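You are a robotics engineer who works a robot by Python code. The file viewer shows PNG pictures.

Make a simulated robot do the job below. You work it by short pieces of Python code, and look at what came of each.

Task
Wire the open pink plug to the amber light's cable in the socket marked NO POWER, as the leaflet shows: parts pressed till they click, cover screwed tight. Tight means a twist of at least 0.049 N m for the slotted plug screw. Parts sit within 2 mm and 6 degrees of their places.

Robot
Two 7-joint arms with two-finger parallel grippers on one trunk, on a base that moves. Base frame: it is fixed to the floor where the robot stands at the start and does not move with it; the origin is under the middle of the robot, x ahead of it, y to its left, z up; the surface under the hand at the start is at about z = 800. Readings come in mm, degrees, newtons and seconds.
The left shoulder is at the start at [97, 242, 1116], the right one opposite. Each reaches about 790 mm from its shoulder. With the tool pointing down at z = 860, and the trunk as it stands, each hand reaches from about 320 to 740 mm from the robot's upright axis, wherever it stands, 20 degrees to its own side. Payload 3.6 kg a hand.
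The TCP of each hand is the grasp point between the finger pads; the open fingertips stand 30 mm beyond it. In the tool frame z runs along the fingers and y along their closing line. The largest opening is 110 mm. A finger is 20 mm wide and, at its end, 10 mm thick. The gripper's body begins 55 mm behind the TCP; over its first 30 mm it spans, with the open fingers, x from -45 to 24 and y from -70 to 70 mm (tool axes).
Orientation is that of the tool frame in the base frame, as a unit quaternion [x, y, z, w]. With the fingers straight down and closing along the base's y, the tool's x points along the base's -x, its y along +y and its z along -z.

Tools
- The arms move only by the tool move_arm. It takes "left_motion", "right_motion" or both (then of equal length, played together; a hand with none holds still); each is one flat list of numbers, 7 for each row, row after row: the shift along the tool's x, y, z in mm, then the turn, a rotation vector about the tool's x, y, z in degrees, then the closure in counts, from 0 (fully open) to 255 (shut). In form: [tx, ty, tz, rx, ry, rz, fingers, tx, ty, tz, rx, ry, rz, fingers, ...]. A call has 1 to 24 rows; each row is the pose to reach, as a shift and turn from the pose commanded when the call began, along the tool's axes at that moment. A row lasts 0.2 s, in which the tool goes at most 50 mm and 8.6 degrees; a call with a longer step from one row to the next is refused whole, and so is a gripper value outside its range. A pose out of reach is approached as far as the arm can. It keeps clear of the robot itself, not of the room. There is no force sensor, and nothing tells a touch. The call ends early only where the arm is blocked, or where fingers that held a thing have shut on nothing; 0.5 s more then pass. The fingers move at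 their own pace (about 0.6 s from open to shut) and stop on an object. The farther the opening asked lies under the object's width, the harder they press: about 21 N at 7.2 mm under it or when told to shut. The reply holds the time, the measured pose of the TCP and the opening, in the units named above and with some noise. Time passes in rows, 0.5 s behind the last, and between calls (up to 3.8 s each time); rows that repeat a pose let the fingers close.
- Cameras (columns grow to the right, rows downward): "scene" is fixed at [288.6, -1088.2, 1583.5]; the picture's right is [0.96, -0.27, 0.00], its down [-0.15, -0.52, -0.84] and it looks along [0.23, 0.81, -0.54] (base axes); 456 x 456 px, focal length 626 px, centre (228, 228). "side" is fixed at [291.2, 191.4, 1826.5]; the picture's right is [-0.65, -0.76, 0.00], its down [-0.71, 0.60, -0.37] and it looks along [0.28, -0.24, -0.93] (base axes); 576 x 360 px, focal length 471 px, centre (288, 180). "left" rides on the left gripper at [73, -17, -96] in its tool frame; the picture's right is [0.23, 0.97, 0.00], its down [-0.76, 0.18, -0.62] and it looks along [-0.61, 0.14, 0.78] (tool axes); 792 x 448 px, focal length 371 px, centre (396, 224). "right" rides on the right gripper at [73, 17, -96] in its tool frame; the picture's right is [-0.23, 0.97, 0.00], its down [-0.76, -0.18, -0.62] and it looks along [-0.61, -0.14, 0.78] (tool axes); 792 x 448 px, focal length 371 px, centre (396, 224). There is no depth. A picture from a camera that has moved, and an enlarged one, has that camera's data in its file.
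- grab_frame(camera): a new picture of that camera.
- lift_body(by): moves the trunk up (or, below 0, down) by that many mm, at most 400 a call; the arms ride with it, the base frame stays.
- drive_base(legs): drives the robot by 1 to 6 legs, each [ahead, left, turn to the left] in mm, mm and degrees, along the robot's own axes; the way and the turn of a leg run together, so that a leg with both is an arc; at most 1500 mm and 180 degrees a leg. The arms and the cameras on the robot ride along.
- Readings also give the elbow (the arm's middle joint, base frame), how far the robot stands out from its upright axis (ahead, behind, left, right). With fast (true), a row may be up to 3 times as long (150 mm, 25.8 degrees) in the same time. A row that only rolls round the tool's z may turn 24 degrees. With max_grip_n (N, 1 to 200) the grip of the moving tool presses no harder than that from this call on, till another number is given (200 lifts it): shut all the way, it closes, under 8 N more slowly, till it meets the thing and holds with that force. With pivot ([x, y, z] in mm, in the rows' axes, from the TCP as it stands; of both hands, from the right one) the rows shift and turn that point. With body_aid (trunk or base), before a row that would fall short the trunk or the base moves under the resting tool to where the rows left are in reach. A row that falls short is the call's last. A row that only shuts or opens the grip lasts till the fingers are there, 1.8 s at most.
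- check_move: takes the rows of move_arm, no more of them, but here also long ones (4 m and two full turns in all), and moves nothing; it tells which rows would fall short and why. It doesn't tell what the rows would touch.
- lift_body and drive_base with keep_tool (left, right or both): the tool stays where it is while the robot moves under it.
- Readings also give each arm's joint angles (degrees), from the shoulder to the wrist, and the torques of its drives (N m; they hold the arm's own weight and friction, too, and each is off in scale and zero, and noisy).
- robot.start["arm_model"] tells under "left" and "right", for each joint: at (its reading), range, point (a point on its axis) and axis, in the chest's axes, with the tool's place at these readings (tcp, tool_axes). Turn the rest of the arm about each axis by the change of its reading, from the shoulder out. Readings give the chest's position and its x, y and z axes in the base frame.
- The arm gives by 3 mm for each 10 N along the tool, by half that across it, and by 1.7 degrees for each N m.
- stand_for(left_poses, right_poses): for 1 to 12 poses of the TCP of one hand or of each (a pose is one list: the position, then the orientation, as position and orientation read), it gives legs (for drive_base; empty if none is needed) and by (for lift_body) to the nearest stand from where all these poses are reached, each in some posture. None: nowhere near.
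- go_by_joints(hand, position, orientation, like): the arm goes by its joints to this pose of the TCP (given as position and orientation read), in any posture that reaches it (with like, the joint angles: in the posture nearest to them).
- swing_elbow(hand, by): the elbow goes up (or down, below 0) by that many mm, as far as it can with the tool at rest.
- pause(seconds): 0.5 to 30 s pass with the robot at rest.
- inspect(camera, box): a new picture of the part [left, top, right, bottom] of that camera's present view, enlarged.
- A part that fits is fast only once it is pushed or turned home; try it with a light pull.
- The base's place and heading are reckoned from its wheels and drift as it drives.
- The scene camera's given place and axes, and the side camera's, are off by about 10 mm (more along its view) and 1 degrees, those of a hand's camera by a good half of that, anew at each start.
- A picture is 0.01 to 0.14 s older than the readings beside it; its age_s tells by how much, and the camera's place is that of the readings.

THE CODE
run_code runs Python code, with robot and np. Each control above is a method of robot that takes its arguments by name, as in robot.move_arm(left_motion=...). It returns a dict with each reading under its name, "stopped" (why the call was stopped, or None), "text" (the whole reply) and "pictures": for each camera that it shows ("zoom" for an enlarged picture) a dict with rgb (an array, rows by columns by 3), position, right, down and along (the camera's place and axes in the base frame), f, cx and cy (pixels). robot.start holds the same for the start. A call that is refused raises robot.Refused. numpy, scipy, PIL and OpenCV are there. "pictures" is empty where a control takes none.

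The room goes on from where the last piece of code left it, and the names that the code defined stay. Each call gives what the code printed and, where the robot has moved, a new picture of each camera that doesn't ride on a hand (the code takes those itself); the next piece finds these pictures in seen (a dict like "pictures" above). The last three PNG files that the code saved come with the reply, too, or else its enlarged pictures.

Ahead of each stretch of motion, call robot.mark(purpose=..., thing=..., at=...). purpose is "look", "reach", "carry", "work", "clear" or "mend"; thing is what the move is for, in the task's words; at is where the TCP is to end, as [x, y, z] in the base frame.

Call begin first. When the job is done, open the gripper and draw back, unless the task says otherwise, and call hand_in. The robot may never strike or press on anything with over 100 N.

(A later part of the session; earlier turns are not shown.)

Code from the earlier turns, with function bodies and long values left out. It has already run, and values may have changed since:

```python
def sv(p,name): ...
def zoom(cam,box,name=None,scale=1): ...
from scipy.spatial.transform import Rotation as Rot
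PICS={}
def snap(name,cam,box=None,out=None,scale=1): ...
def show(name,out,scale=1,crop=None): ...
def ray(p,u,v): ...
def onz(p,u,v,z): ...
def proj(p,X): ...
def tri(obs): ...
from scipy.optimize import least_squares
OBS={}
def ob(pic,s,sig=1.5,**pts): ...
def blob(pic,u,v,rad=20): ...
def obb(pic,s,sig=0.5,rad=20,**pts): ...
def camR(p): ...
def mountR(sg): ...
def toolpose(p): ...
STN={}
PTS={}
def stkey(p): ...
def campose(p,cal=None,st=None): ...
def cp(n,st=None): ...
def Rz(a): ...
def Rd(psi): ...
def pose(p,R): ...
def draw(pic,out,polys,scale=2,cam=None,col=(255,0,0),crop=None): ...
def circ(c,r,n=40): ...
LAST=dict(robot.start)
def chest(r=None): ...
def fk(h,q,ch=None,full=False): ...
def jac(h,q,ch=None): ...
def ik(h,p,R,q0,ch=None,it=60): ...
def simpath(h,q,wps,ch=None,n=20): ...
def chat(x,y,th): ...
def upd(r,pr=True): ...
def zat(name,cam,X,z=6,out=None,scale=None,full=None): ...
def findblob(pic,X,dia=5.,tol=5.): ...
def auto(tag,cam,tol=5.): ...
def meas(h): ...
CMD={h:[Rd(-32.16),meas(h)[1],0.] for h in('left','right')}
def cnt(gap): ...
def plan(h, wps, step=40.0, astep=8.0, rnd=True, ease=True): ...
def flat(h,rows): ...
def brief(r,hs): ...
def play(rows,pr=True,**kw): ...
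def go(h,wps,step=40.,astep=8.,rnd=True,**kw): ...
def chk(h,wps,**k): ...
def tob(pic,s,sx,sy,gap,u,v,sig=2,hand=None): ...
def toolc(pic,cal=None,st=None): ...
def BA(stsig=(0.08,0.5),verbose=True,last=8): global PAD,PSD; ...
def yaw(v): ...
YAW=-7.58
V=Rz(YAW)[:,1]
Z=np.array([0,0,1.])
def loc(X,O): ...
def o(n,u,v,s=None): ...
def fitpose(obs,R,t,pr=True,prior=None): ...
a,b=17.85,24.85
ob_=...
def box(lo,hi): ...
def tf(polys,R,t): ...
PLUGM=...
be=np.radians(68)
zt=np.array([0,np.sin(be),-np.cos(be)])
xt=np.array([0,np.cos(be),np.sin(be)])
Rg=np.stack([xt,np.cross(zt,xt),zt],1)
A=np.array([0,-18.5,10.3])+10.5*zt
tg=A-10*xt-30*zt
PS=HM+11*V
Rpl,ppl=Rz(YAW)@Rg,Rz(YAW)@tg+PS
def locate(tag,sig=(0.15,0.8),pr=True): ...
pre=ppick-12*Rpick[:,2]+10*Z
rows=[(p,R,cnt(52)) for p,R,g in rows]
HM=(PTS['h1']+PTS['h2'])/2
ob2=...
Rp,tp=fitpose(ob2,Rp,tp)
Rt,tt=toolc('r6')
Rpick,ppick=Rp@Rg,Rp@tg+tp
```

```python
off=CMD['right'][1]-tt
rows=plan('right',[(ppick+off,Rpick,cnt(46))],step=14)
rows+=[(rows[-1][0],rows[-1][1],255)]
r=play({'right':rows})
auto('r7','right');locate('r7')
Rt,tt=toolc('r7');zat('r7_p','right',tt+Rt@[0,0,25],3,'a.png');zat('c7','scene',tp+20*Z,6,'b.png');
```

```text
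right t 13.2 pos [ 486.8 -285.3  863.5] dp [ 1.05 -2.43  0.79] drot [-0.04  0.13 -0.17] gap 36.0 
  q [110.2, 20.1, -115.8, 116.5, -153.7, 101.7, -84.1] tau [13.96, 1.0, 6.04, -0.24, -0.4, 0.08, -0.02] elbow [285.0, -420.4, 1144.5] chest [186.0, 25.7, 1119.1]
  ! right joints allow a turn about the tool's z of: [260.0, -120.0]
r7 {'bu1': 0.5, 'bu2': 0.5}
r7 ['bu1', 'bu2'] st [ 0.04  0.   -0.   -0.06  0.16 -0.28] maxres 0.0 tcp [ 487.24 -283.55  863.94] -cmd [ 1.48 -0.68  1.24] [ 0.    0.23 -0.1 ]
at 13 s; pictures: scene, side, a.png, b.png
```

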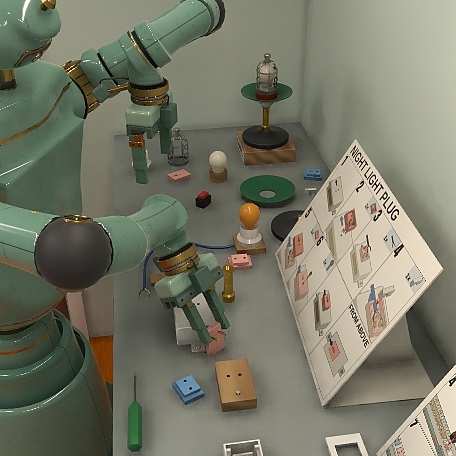

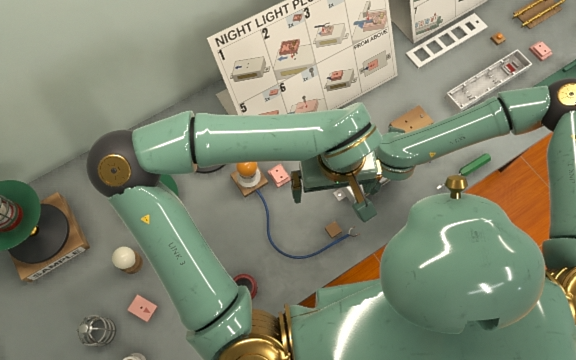

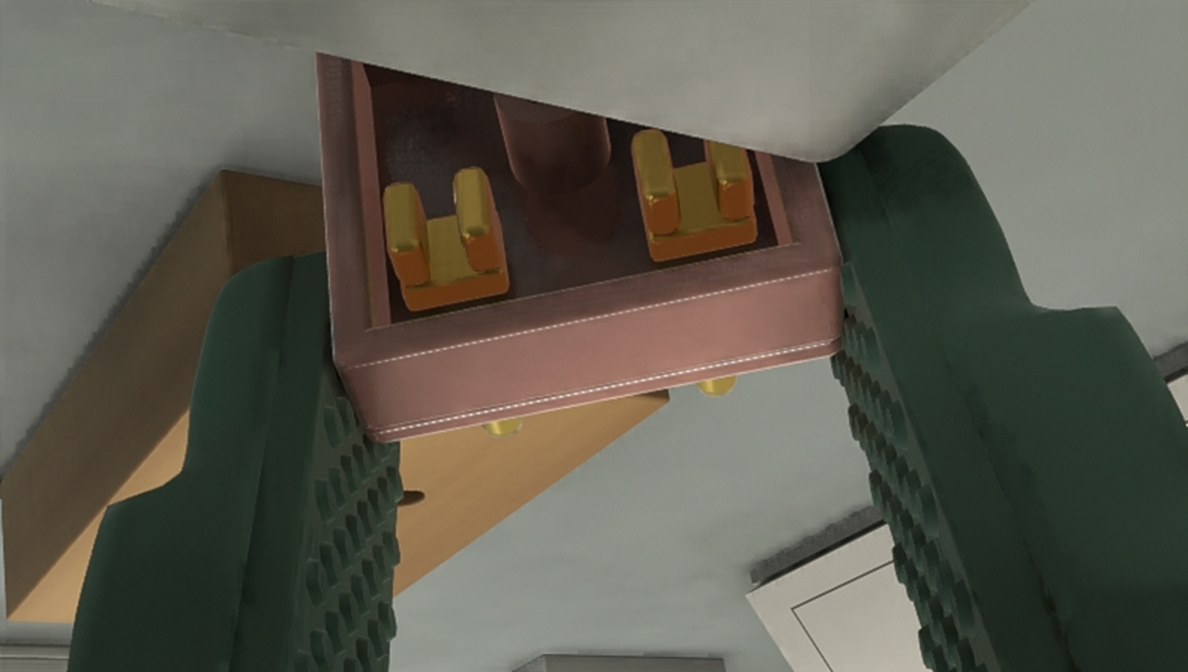

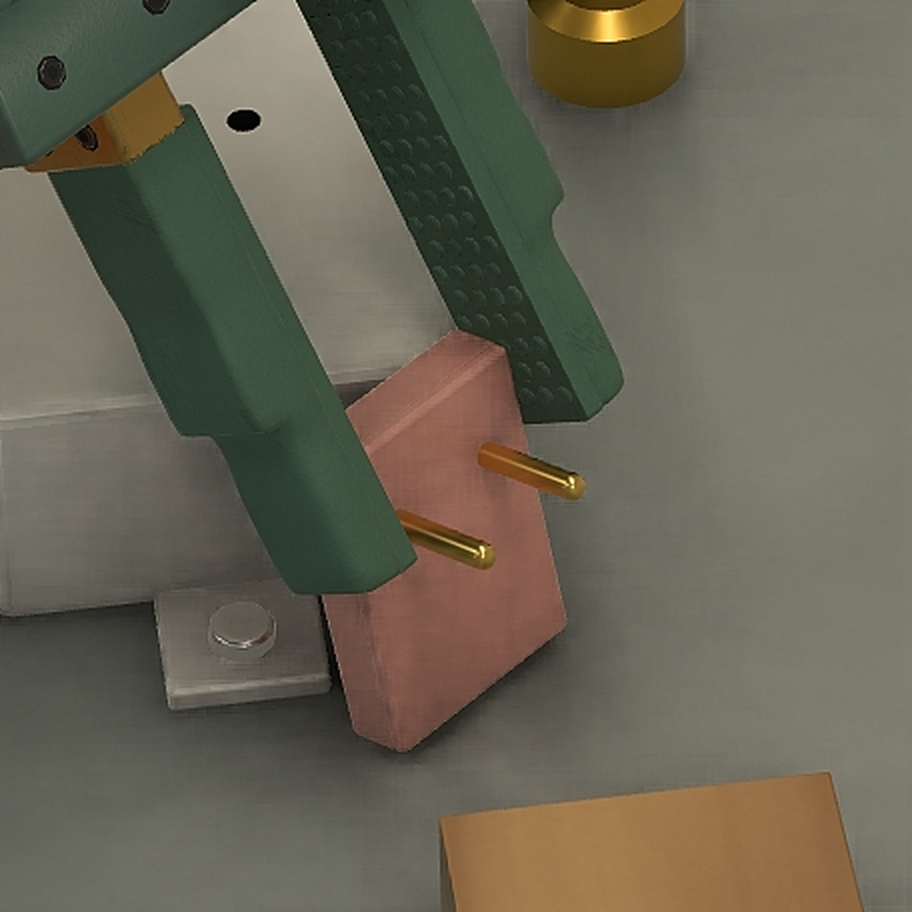

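```python
robot.mark(purpose="mend",thing="open pink plug",at=(ppl+13*Z).tolist())
p=CMD['right'][1]
r=go('right',[(p+[3,-5,8],),(p+[3,-8,56],)],step=20)
snap('r8','right');Rt,tt=toolc('r8');zat('r8_p','right',tt+Rt@[0,0,25],3,'a.png');zat('r8_q','right',tt+Rt@[10,0,38],2.2,'b.png');zat('c8','scene',tt+Rt@[0,0,35],6,'c.png');
```

```text
right t 14.4 pos [ 489.4 -289.9  921.3] dp [0.65 0.97 2.59] drot [-0.04  0.13 -0.17] gap 36.0 
  q [117.3, 22.5, -112.1, 118.1, -146.6, 103.4, -89.2] tau [14.05, 0.36, 6.15, -1.08, -0.46, 0.12, 0.0] elbow [272.7, -423.5, 1182.3] chest [186.0, 25.7, 1119.1]
  ! right joints allow a turn about the tool's z of: [270.0, -110.0]
at 14 s; pictures: scene, side, a.png, b.png, c.png
```

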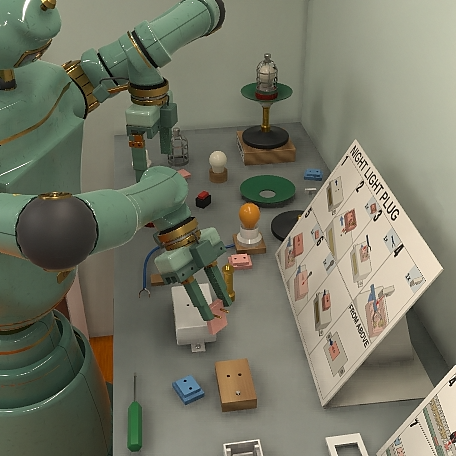

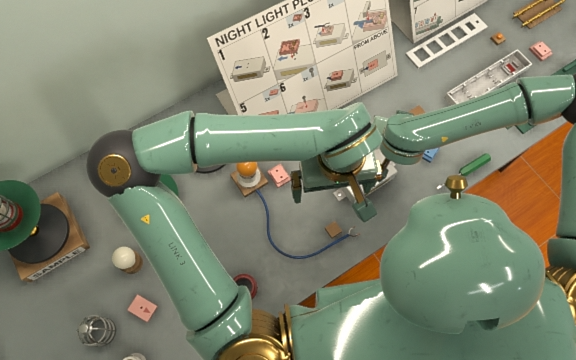

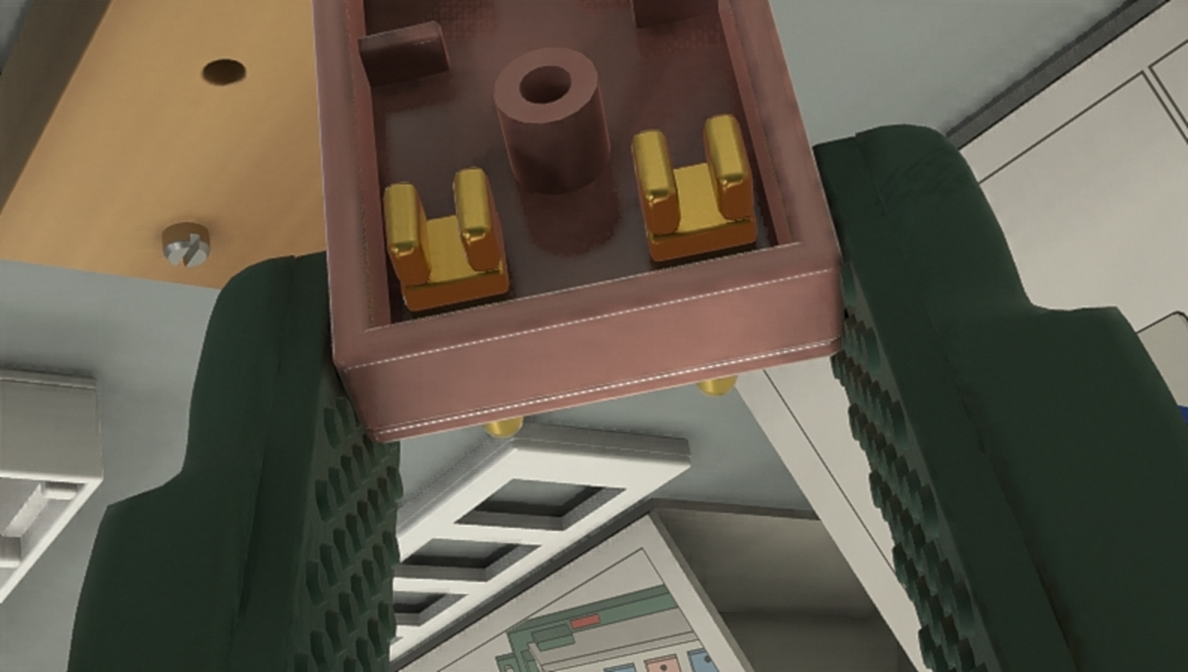

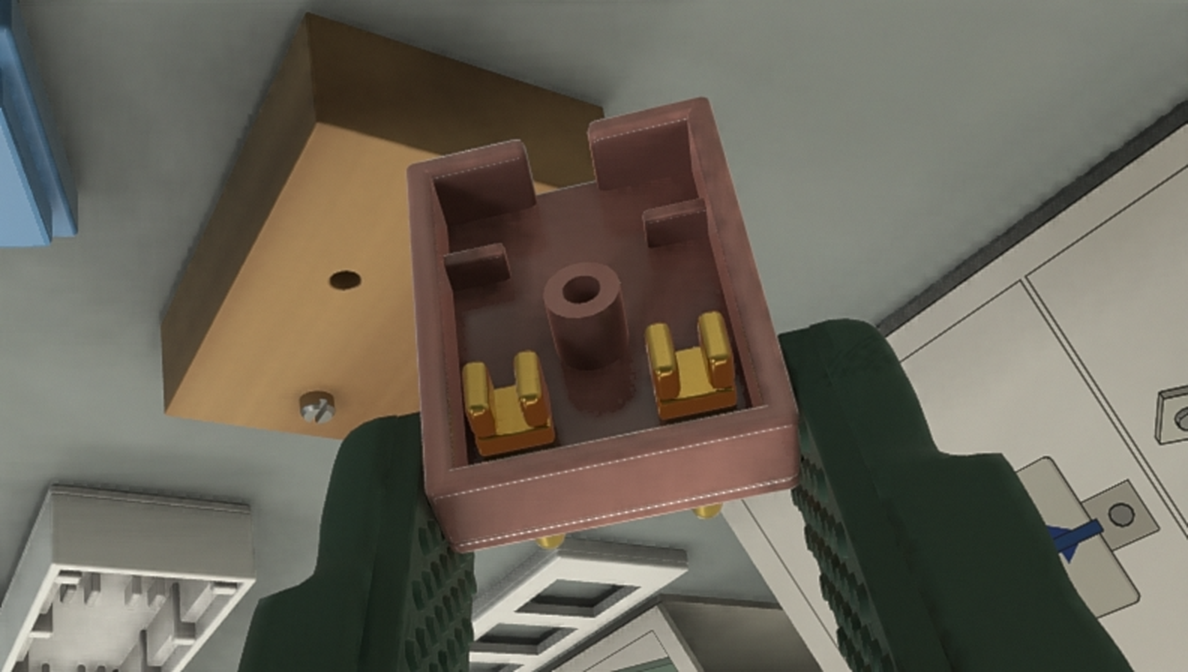

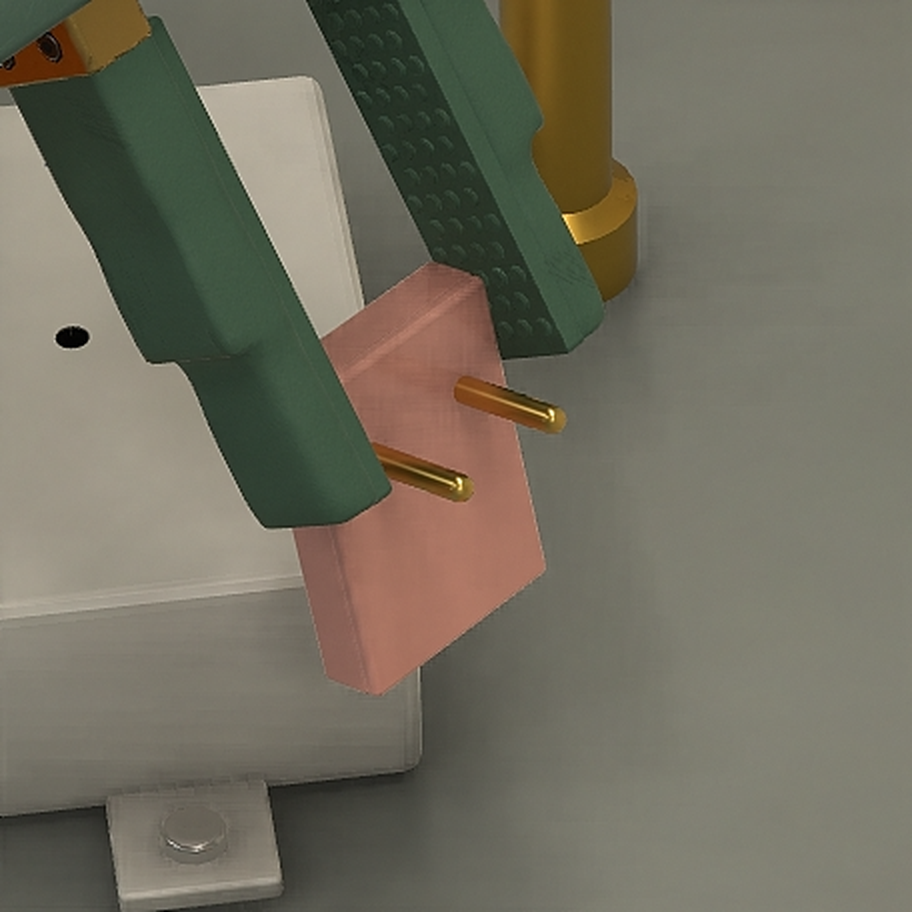

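```python
ob('r8_q',1.5,1.2,b2=(317,122),b2f=(307,12),b1=(166,413),b1f=(161,320),b3f=(603,106),scr=(318,412));obb('r8_q',1.5,bh1=(345,280))
auto('r8','right');Rt,tt=locate('r8')
a,b=17.7,24.7
ob3=[('r8_q',(-15.1,22.1,10.7),432,178),('r8_q',(15.1,22.1,10.7),688,117),('r8_q',(-15.1,-22.1,10.7),448,470),('r8_q',(15.1,-22.1,10.7),771,405),('r8_q',(0,-2,11),581,290),('r8_p',(0,-2,11),545.5,85),('r8_p',(-9.5,-11,-17.3),503,417),('r8_p',(9.5,-11,-17.3),716,374),
('c8',(-9.5,-11,-17.3),461,488),('c8',(9.5,-11,-17.3),553.5,419.5),('c8',(-a,b,.3),380,696),('c8',(a,b,.3),547,571),('c8',(a,-b,.3),484,280),('c8',(-a,b,10.7),328,676)]
Rq,tq=fitpose(ob3,Rt@Rg.T,tt-Rt@Rg.T@tg)
Rg2,tg2=Rq.T@Rt,Rq.T@(tt-tq);print(np.degrees(Rot.from_matrix(Rg2@Rg.T).as_rotvec()),tg2,tg,'B',tg2+Rg2@[-10,0,30])
PS=HM+11*V;Rpl,ppl=Rz(YAW)@Rg2,Rz(YAW)@tg2+PS
off=np.array([-0.7,0.3,-1.])
Rm=Rot.from_rotvec(Rot.from_matrix(Rpl@Rt.T).as_rotvec()*0.6).as_matrix()@Rt
rows=plan('right',[(np.array([480,-268,907.]),Rm),(ppl+27*Z+off,Rpl)])
PP=np.array([q for pl in PLUGM[:8] for q in pl],float);PT=(PP-tg2)@Rg2
BODY=np.array([(x,y,z) for x in(-45,24) for y in(-70,70) for z in(-55,-130)],float)
print([(round((PT@R.T+p)[:,2].min()),round((BODY@R.T+p)[:,2].min())) for p,R,g in rows])
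assert min((PT@R.T+p)[:,2].min() for p,R,g in rows)>846
r=play({'right':rows})
auto('r9','right');locate('r9');show('r9','a.png');auto('l9','left');locate('l9')
zat('l9_p','left',HM+15*Z,6,'b.png');zat('c9','scene',HM+15*Z,6,'c.png');
```

```text
r8 {'bu1': 0.5, 'bu2': 0.5}
r8 ['b2', 'b2f', 'b1', 'b1f', 'b3f', 'scr', 'bu1', 'bu2'] st [-0.09 -0.08  0.02 -0.    0.97 -0.24] maxres 2.6 tcp [ 489.95 -290.6   920.45] -cmd [1.2  0.27 1.75] [-0.12  0.16 -0.2 ]
res mm [-0.35 -0.25 -0.11 -0.13  0.49 -0.04 -0.58  0.09  0.01 -0.01 -0.03  0.01 -0.11 -0.06 -0.08  0.04  0.02 -0.16  0.06 -0.1  -0.04  0.18  0.31 -0.16  0.25 -0.47
  0.01  0.15]
[ 2.6  -1.52 -0.9 ] [ -0.4  -39.98   6.22] [  0.   -40.33   8.33] B [  0.52 -15.02 -13.17]
[(853, 952), (851, 953), (849, 954), (847, 955), (847, 955), (848, 946), (851, 937), (854, 928), (857, 917), (858, 904), (858, 890), (854, 877), (851, 865), (849, 853), (848, 847)]
right t 17.8 pos [ 471.9 -237.5  875.6] dp [1.37 0.52 2.27] drot [ 0.29  0.07 -0.02] gap 36.0 
  q [66.5, 40.3, -69.6, 89.9, -68.3, 79.4, -110.6] tau [14.49, 2.36, 6.59, 2.25, 0.94, 0.37, 0.0] elbow [162.6, -457.9, 972.0] chest [186.0, 25.6, 1119.1]
  ! right joints allow a turn about the tool's z of: [330.0, -60.0]
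r9 {}
r9 [] st [0. 0. 0. 0. 0. 0.] maxres None tcp [ 470.77 -237.25  874.09] -cmd [0.24 0.77 0.75] [ 0.19  0.13 -0.15]
l9 {'pk1': 2.2, 'pk2': 2.2, 'bl1': 1.8, 'bl2': 1.8}
l9 ['pk1', 'pk2', 'bl1', 'bl2'] st [-0.14 -0.11  0.03 -0.45 -1.13  0.64] maxres 0.3 tcp [ 449.29  -49.98 1078.48] -cmd [ 1.59 -0.38 -1.32] [-0.08 -0.07  0.12]
at 18 s; pictures: scene, side, a.png, b.png, c.png
```

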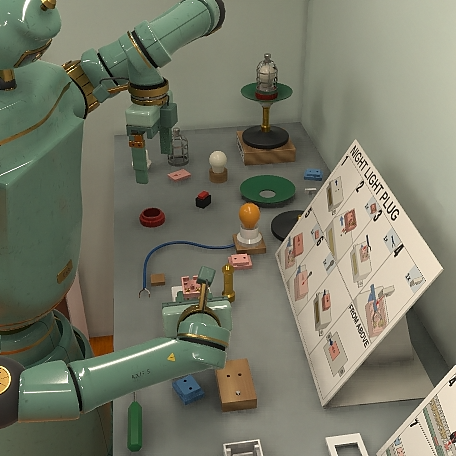

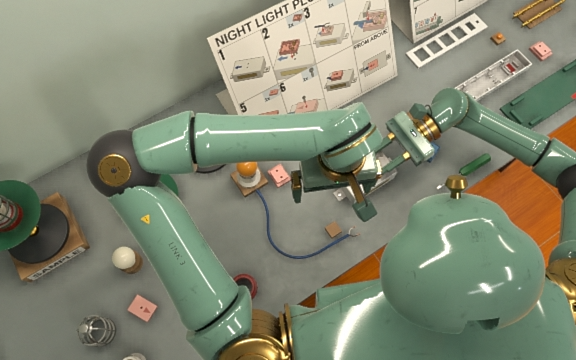

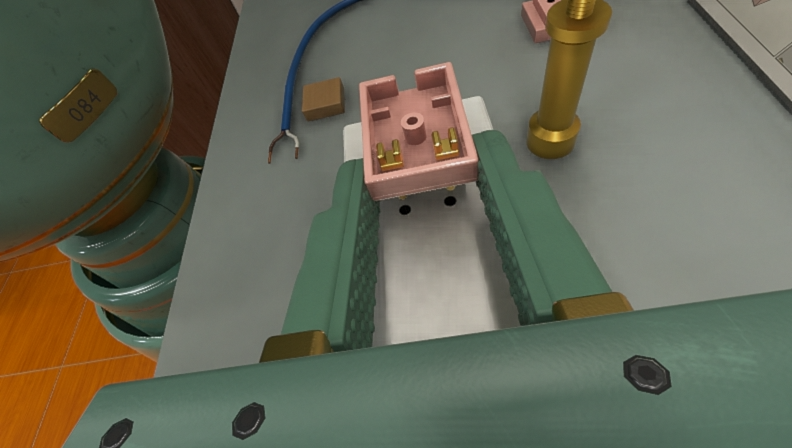

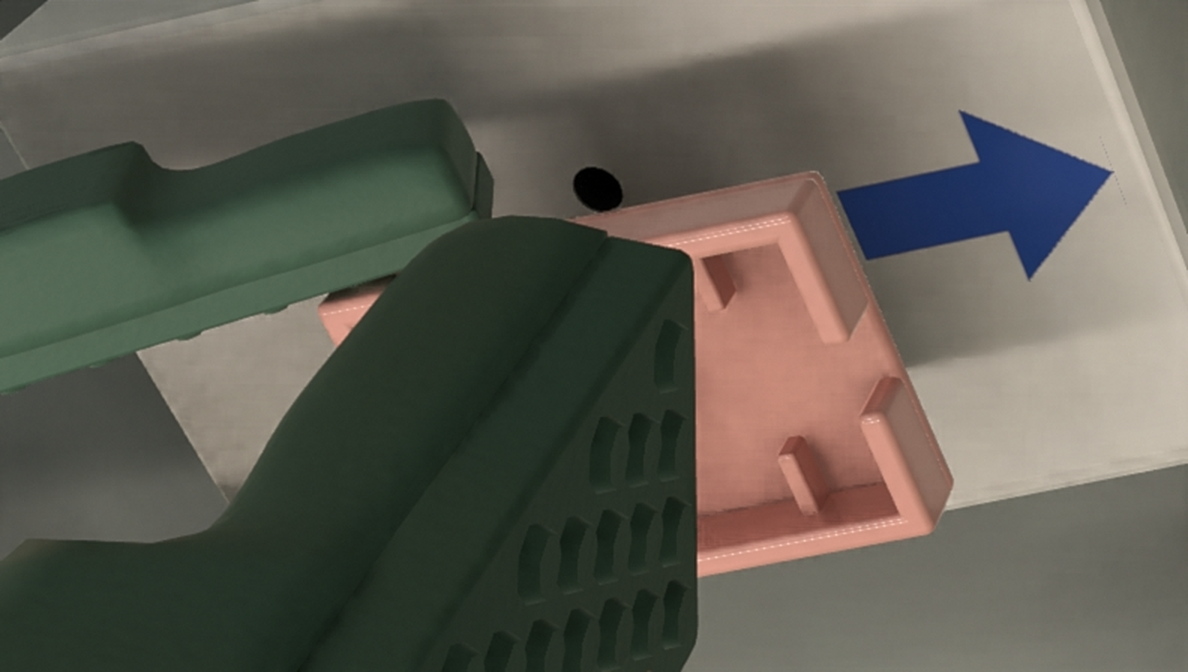

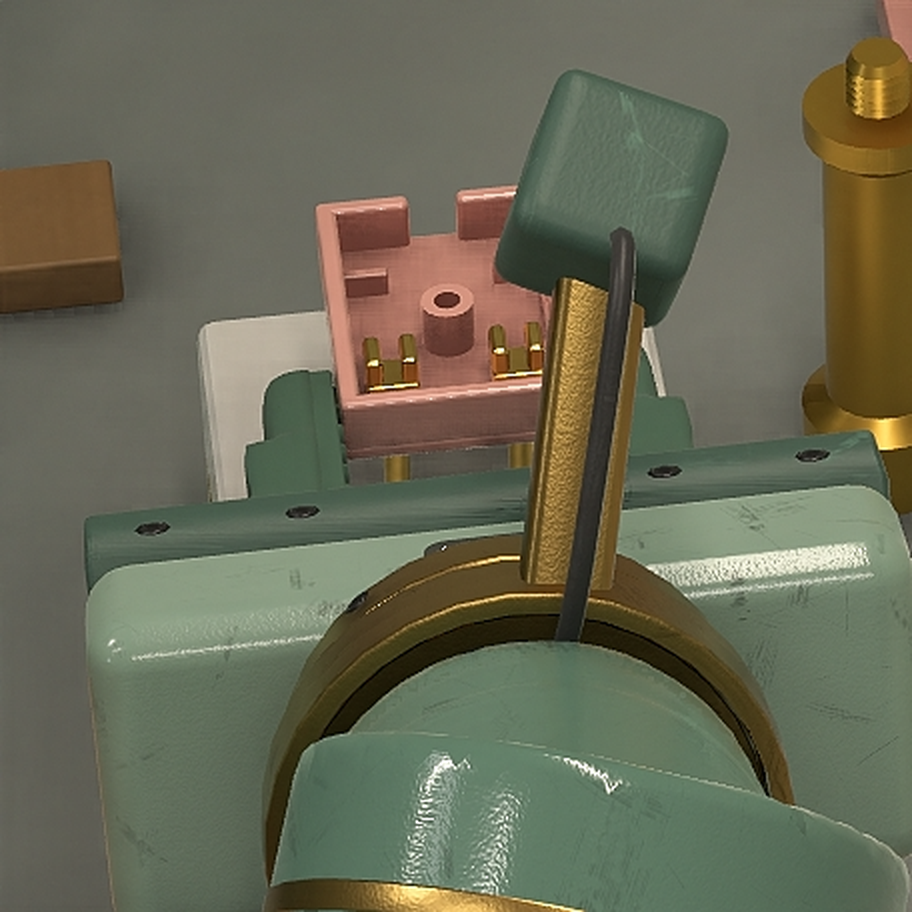

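```python
obb('l9_p',1.5,rad=30,h1=(598,189));ob('l9_p',1.5,1,at=(1114,172),a1=(958,109),a2=(1029,282));locate('l9')
snap('r9_p','right',[255,55,565,230],'a.png',1.5);snap('r9_h','right',[360,155,492,230],'b.png',1.5);
```

```text
l9 ['pk1', 'pk2', 'bl1', 'bl2', 'h1', 'at', 'a1', 'a2'] st [-0.14 -0.11  0.04 -0.4  -1.17  0.63] maxres 1.0 tcp [ 449.33  -50.01 1078.47] -cmd [ 1.63 -0.41 -1.33] [-0.08 -0.07  0.13]
at 18 s; pictures: a.png, b.png
```

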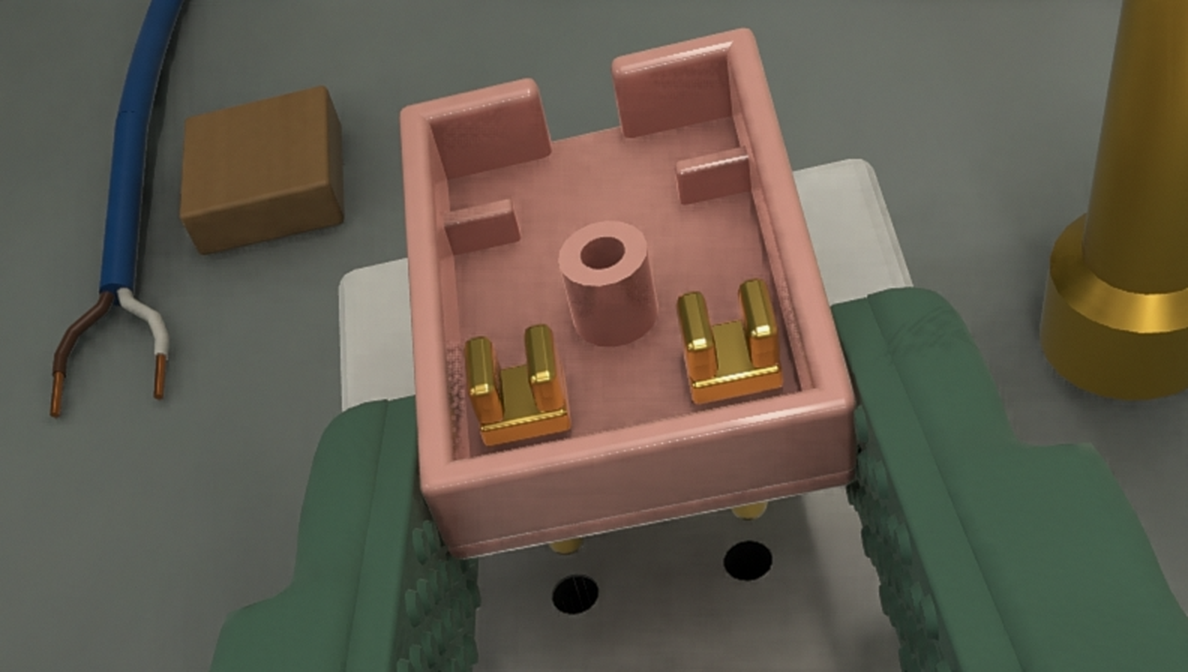

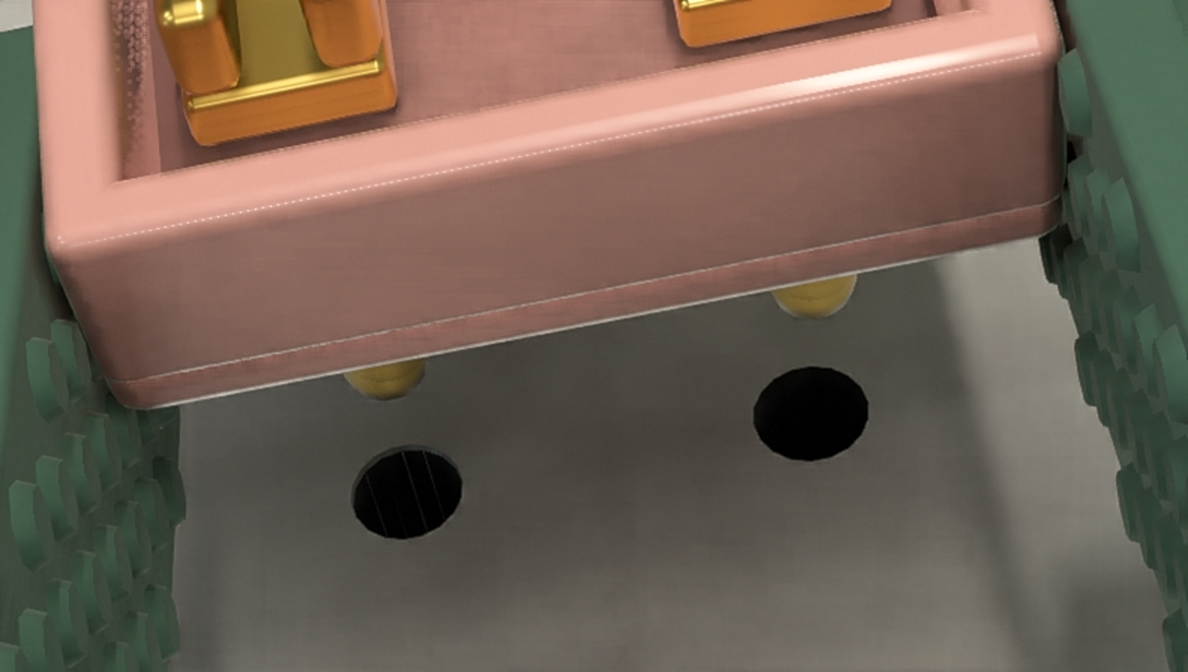

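```python
ob('r9_h',1.5,1,h1=(406.5,492),h2=(811,413));ob('r9_p',1.5,1.5,k1=(180,216),k2=(187,118),k3=(325,86),k4=(329,185))
tob('r9_p',1.5,1,1,36,832,305,4)
Rt,tt=locate('r9')
ob4=[('r9_p',(-15.2,22.2,10.7),429,123),('r9_p',(15.2,22.2,10.7),729,50),('r9_p',(-15.5,-22.2,10.7),448,462),('r9_p',(15.5,-22.2,10.7),821,388),('r9_p',(0,-2,11),602.5,252.5),('r9_h',(-9.5,-11,-17.3),385,359),('r9_h',(9.5,-11,-17.3),815,277),
('c9',(0,-2,11),447.5,300),('c9',(-15.2,22.2,10.7),338,216),('c9',(-15.5,-22.2,10.7),357,394),('l9_p',(-15.2,22.2,10.7),780,240),('l9_p',(15.2,22.2,10.7),903,516)]
Rq,tq=fitpose(ob4,Rz(YAW),PS+27*Z)
print('rot err',np.degrees(Rot.from_matrix(Rz(YAW).T@Rq).as_rotvec()),'origin',loc(tq,PS),'pins',[loc(tq+Rq@[s*9.5,-11,-17.3],HM) for s in(-1,1)])
print('B',[loc(tt+Rt@[-10,s*23,30],HM) for s in(-1,1)])
```

```text
r9 ['h1', 'h2', 'k1', 'k2', 'k3', 'k4'] st [-0.02 -0.08  0.07  1.16 -0.55  0.11] maxres 0.9 tcp [ 471.99 -237.83  874.18] -cmd [1.46 0.2  0.85] [ 0.17  0.05 -0.08]
res mm [-0.04 -0.16  0.16  0.16 -0.02 -0.05  0.03 -0.12  0.13  0.01  0.14  0.06  0.07  0.05 -0.01  0.04 -0.47 -0.09 -0.14  0.11  0.09  0.2  -0.04 -0.08]
rot err [-0.6  -0.21 -0.58] origin [ 1.    0.42 27.03] pins [array([-8.55,  0.34,  9.81]), array([10.45,  0.14,  9.88])]
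B [array([-21.77,  -2.96,  13.17]), array([24.21, -3.78, 14.32])]
at 18 s; pictures: none, as the robot has not moved
```

```python
def corr(h,Rq,tq,Rgoal,tgoal,Rt,tt):
    # command that moves the held object (Rq,tq) to the goal; (Rt,tt) true tool pose now
    D=Rgoal@Rq.T;tn=D@(tt-tq)+tgoal
    return CMD[h][1]+(tn-tt),D@CMD[h][0]
p,R=corr('right',Rq,tq,Rz(YAW),PS+14.2*Z,Rt,tt)
robot.mark(purpose="carry",thing="open pink plug",at=p.tolist())
r=go('right',[(p+8*Z,R),(p,R)],step=4)
snap('r10','right');snap('r10_p','right',[255,55,565,230],'a.png',1.5);zat('l10_p','left',HM+10*Z,6,'b.png');zat('c10','scene',HM+15*Z,6,'c.png');
```

```text
right t 19.1 pos [ 471.5 -237.8  861.1] dp [1.6  0.63 1.01] drot [-0.05 -0.19 -0.29] gap 36.0 
  q [65.5, 39.4, -70.1, 87.6, -68.3, 80.6, -113.6] tau [13.68, 2.59, 6.56, 2.06, 0.76, 0.11, -0.08] elbow [160.3, -452.7, 966.3] chest [186.0, 25.8, 1119.1]
  ! right joints allow a turn about the tool's z of: [330.0, -60.0]
at 19 s; pictures: scene, side, a.png, b.png, c.png
```

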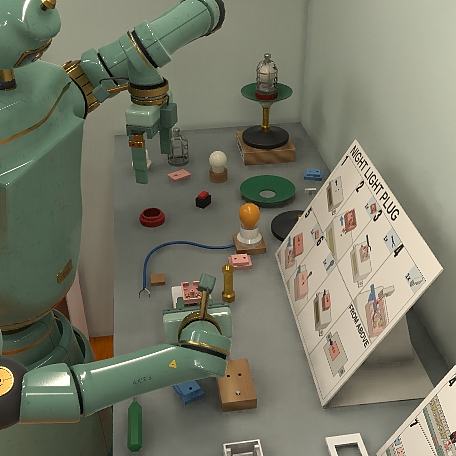

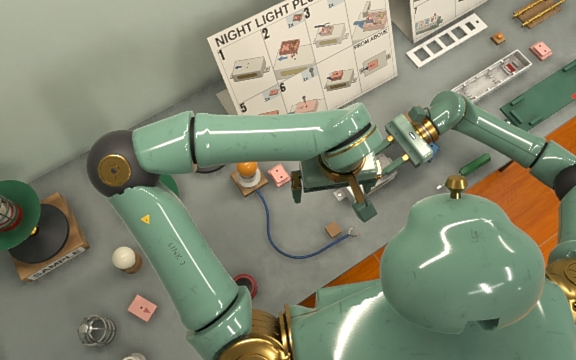

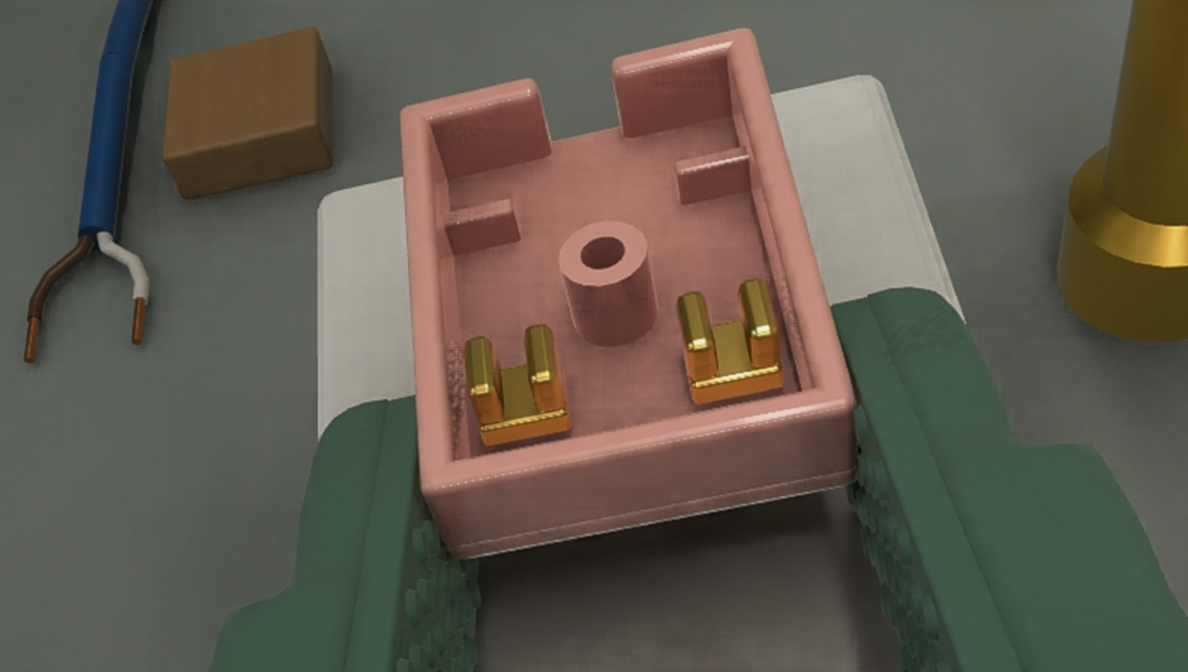

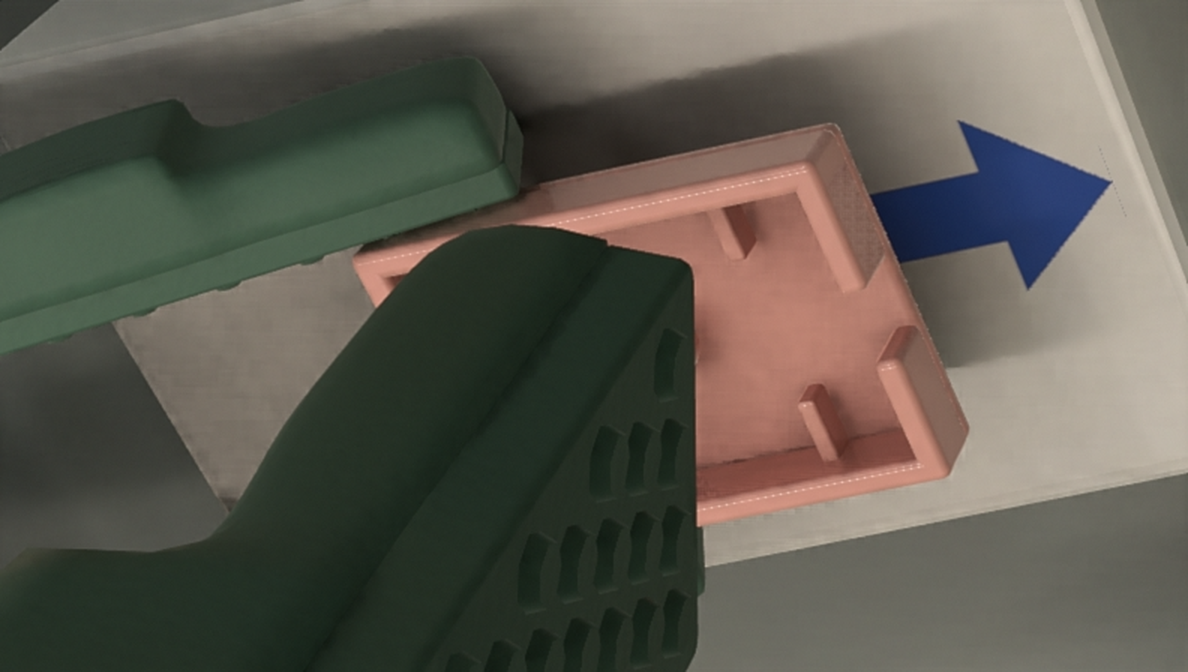

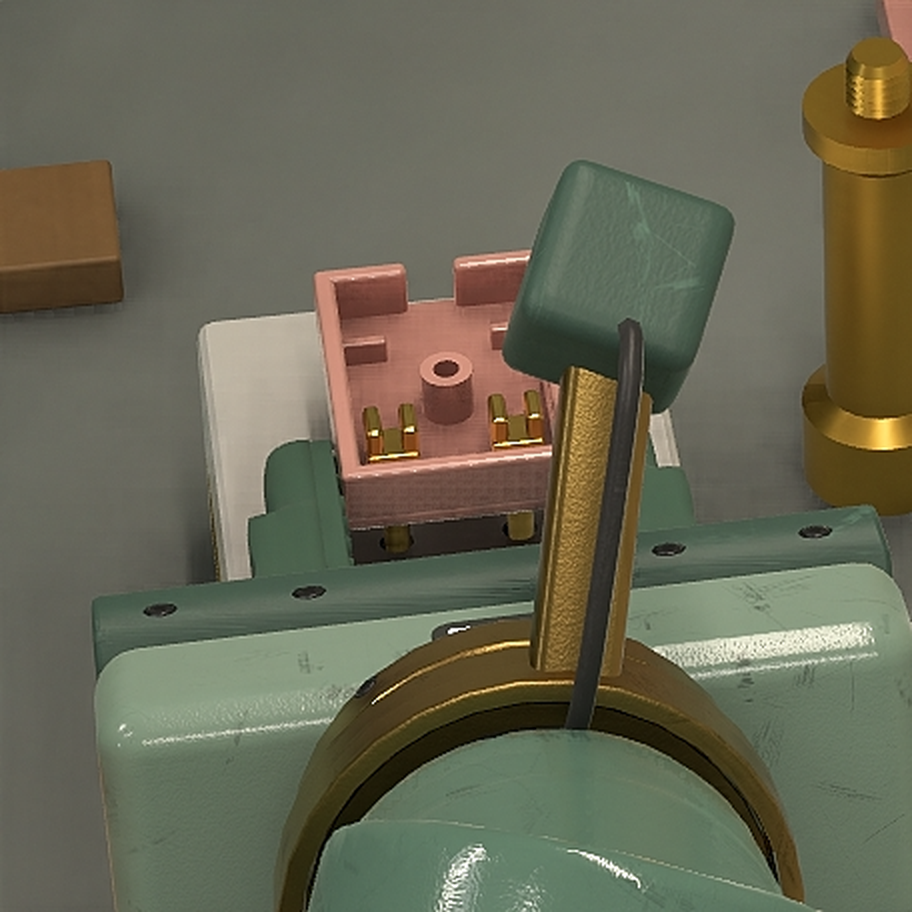

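```python
robot.mark(purpose="mend",thing="open pink plug",at=CMD['right'][1].tolist())
r=play({'right':[(CMD['right'][1],CMD['right'][0],cnt(50))]})
snap('r11','right');snap('r11_p','right',[255,55,565,230],'a.png',1.5);zat('l11_p','left',HM+10*Z,6,'b.png');zat('c11','scene',HM+15*Z,6,'c.png');
```

```text
right t 19.6 pos [ 472.  -238.   860.6] dp [2.1  0.43 0.51] drot [ 0.13 -0.12 -0.13] gap 49.7 
  q [65.5, 39.3, -70.1, 87.4, -68.2, 80.6, -113.7] tau [13.84, 2.5, 6.14, 2.63, 0.81, 0.29, -0.02] elbow [158.5, -451.2, 965.0] chest [185.9, 25.7, 1119.1]
  ! right joints allow a turn about the tool's z of: [330.0, -60.0]
at 20 s; pictures: scene, side, a.png, b.png, c.png
```

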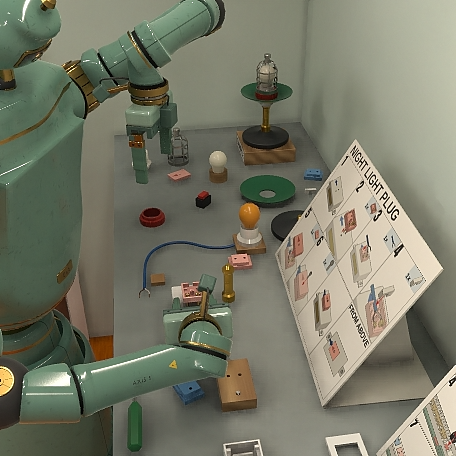

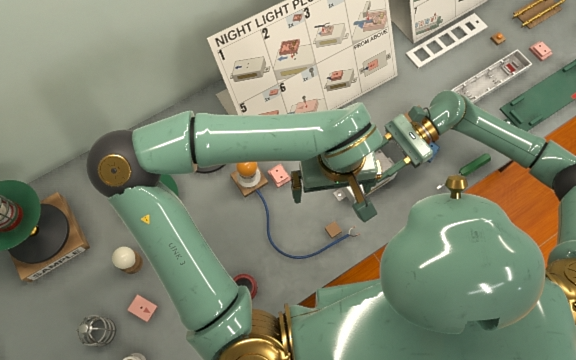

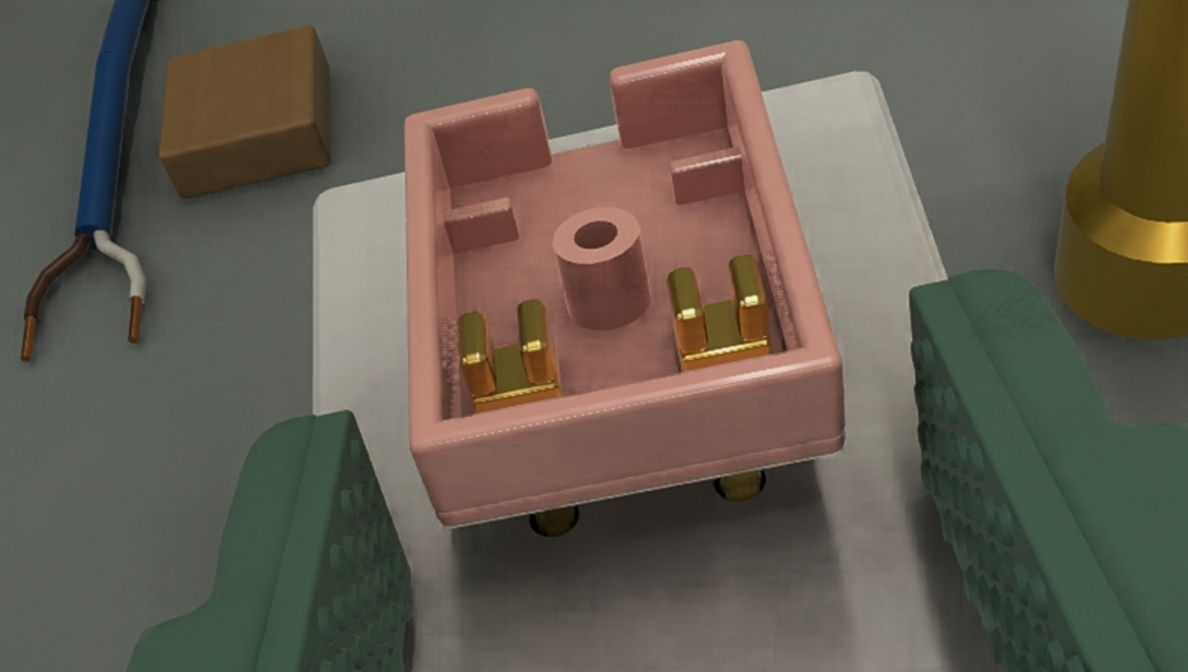

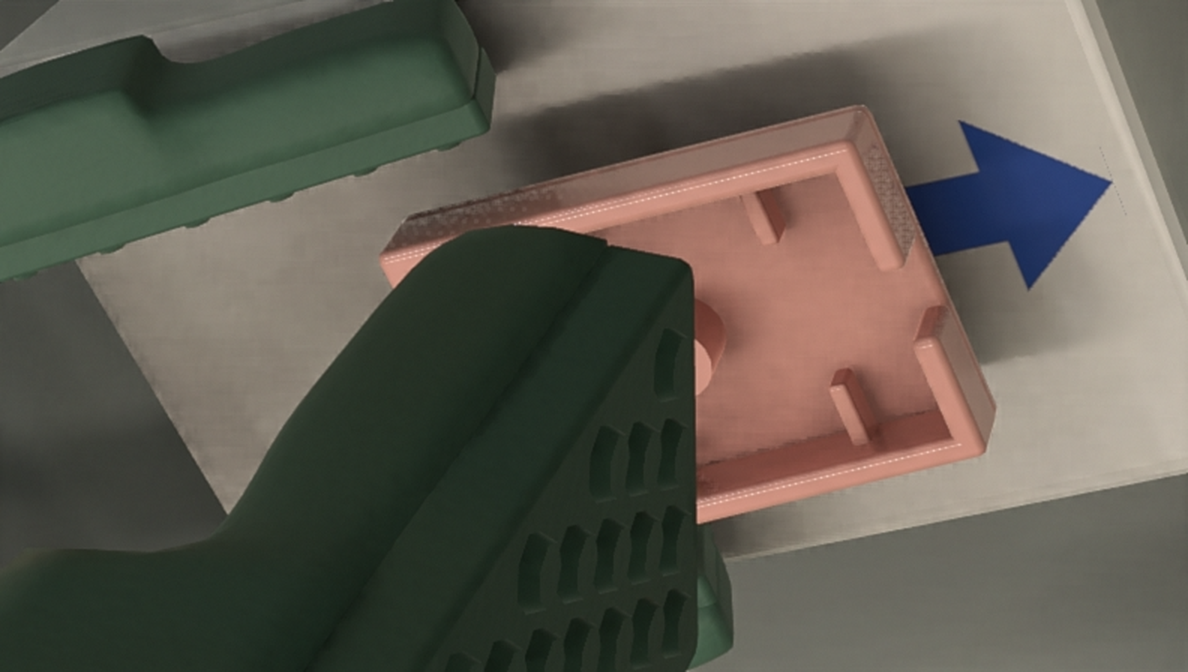

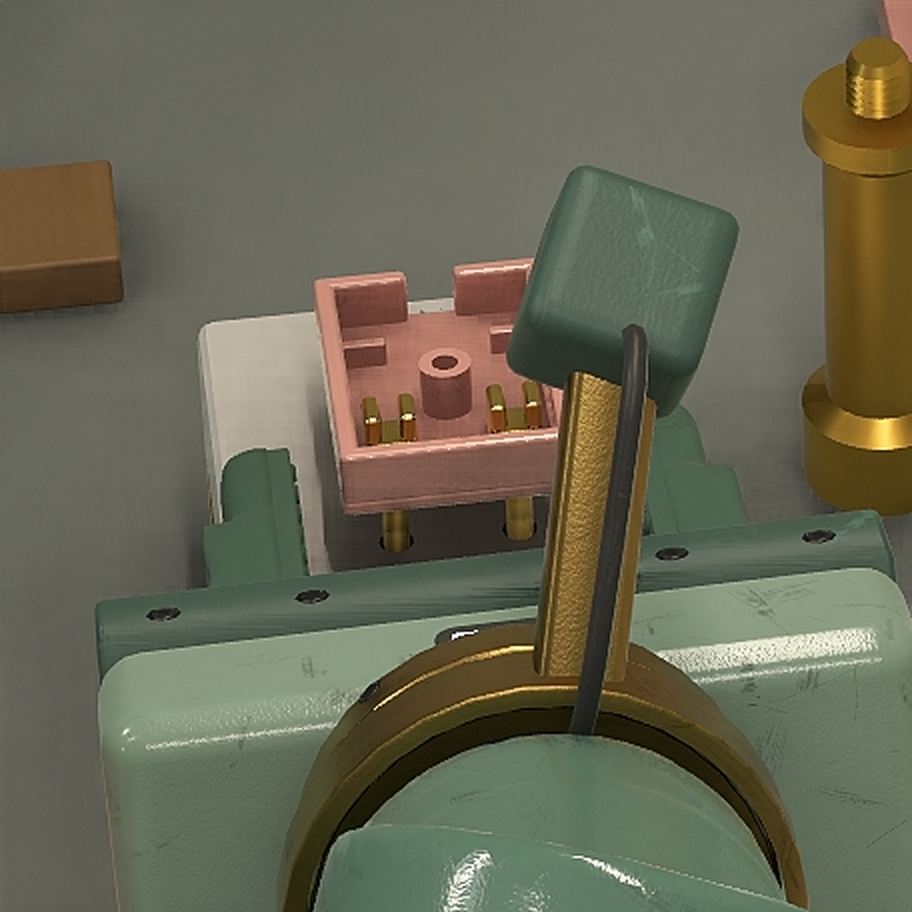

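```python
ob('r11_p',1.5,1.5,k1=(160,155),k2=(167,58),k3=(313,25),k4=(314,121));ob('r11_p',1.5,2,h1=(554,517),h2=(740,481.5));Rt,tt=locate('r11')
PICS['l11']=PICS['l11_p'];ob('l11_p',1.5,1,at=(1113,182),a1=(958,119),a2=(1028,291));auto('l11','left');locate('l11')
ob5=[('r11_p',(-15.2,22.2,10.7),433,128),('r11_p',(15.2,22.2,10.7),724,63),('r11_p',(-15.5,-22.2,10.7),442,420),('r11_p',(15.5,-22.2,10.7),804,345),('r11_p',(0,-2,11),595.5,235),
('c11',(0,-2,11),445,362.5),('c11',(-15.2,22.2,10.7),335,289),('c11',(-15.5,-22.2,10.7),357,447),('l11_p',(-15.2,22.2,10.7),836,169),('l11_p',(15.2,22.2,10.7),953,437)]
Rq,tq=fitpose(ob5,Rz(YAW),PS+14*Z)
print('rot err',np.degrees(Rot.from_matrix(Rz(YAW).T@Rq).as_rotvec()),'origin',loc(tq,PS),'pins',[loc(tq+Rq@[s*9.5,-11,-17.3],HM) for s in(-1,1)])
off=CMD['right'][1]-tt
Rn=Rq@Rd(-90);tipn=tq+Rq@[0,-9,0.8];tip0=tt+Rt@[0,0,30]
rv=Rot.from_matrix(Rn@CMD['right'][0].T).as_rotvec();w=[]
for s in(.25,.5,.75,1):
    R=Rot.from_rotvec(rv*s).as_matrix()@CMD['right'][0];w.append((tip0+(tipn-tip0)*s+Z*4*np.sin(np.pi*s)-R@[0,0,30]+off,R,cnt(50)))
robot.mark(purpose="mend",thing="open pink plug",at=w[-1][0].tolist())
r=go('right',w)
auto('r12','right');snap('r12_p','right',[255,20,605,250],'a.png',1.5);zat('l12_p','left',HM+10*Z,6,'b.png');zat('c12','scene',HM+15*Z,6,'c.png');
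```

```text
r11 ['k1', 'k2', 'k3', 'k4', 'h1', 'h2'] st [-0.05 -0.07  0.05  0.6  -0.12 -0.11] maxres 0.7 tcp [ 471.85 -238.66  860.79] -cmd [ 1.95 -0.23  0.71] [-0.01 -0.11 -0.12]
l11 {'pk1': 2.2, 'pk2': 2.2, 'bl1': 1.7, 'bl2': 1.7}
l11 ['at', 'a1', 'a2', 'pk1', 'pk2', 'bl1', 'bl2'] st [-0.13 -0.11  0.04 -0.42 -1.24  0.49] maxres 0.6 tcp [ 449.24  -49.96 1078.35] -cmd [ 1.54 -0.36 -1.45] [-0.06 -0.09  0.12]
res mm [-0.12  0.07  0.11 -0.1  -0.36  0.09  0.46  0.08  0.21 -0.02  0.03 -0.05 -0.33  0.15 -0.25 -0.05  0.06  0.14  0.17  0.06]
rot err [-6.13  0.07  0.03] origin [ 0.22  1.57 13.21] pins [array([-9.29, -0.22, -2.8 ]), array([ 9.71, -0.21, -2.82])]
right t 22.8 pos [ 474.8 -202.9  887.7] dp [ 0.13 -0.3   2.49] drot [ 0.09 -0.32 -0.15] gap 49.7 
  q [107.6, 16.5, -102.6, 106.9, -122.0, 100.3, -55.3] tau [14.29, 0.01, 6.65, -0.43, -0.06, 0.04, -0.01] elbow [300.3, -405.7, 1136.6] chest [186.1, 25.7, 1119.1]
  ! right joints allow a turn about the tool's z of: [250.0, -120.0]
r12 {'bu1': 0.4, 'bu2': 0.4}
at 23 s; pictures: scene, side, a.png, b.png, c.png
```

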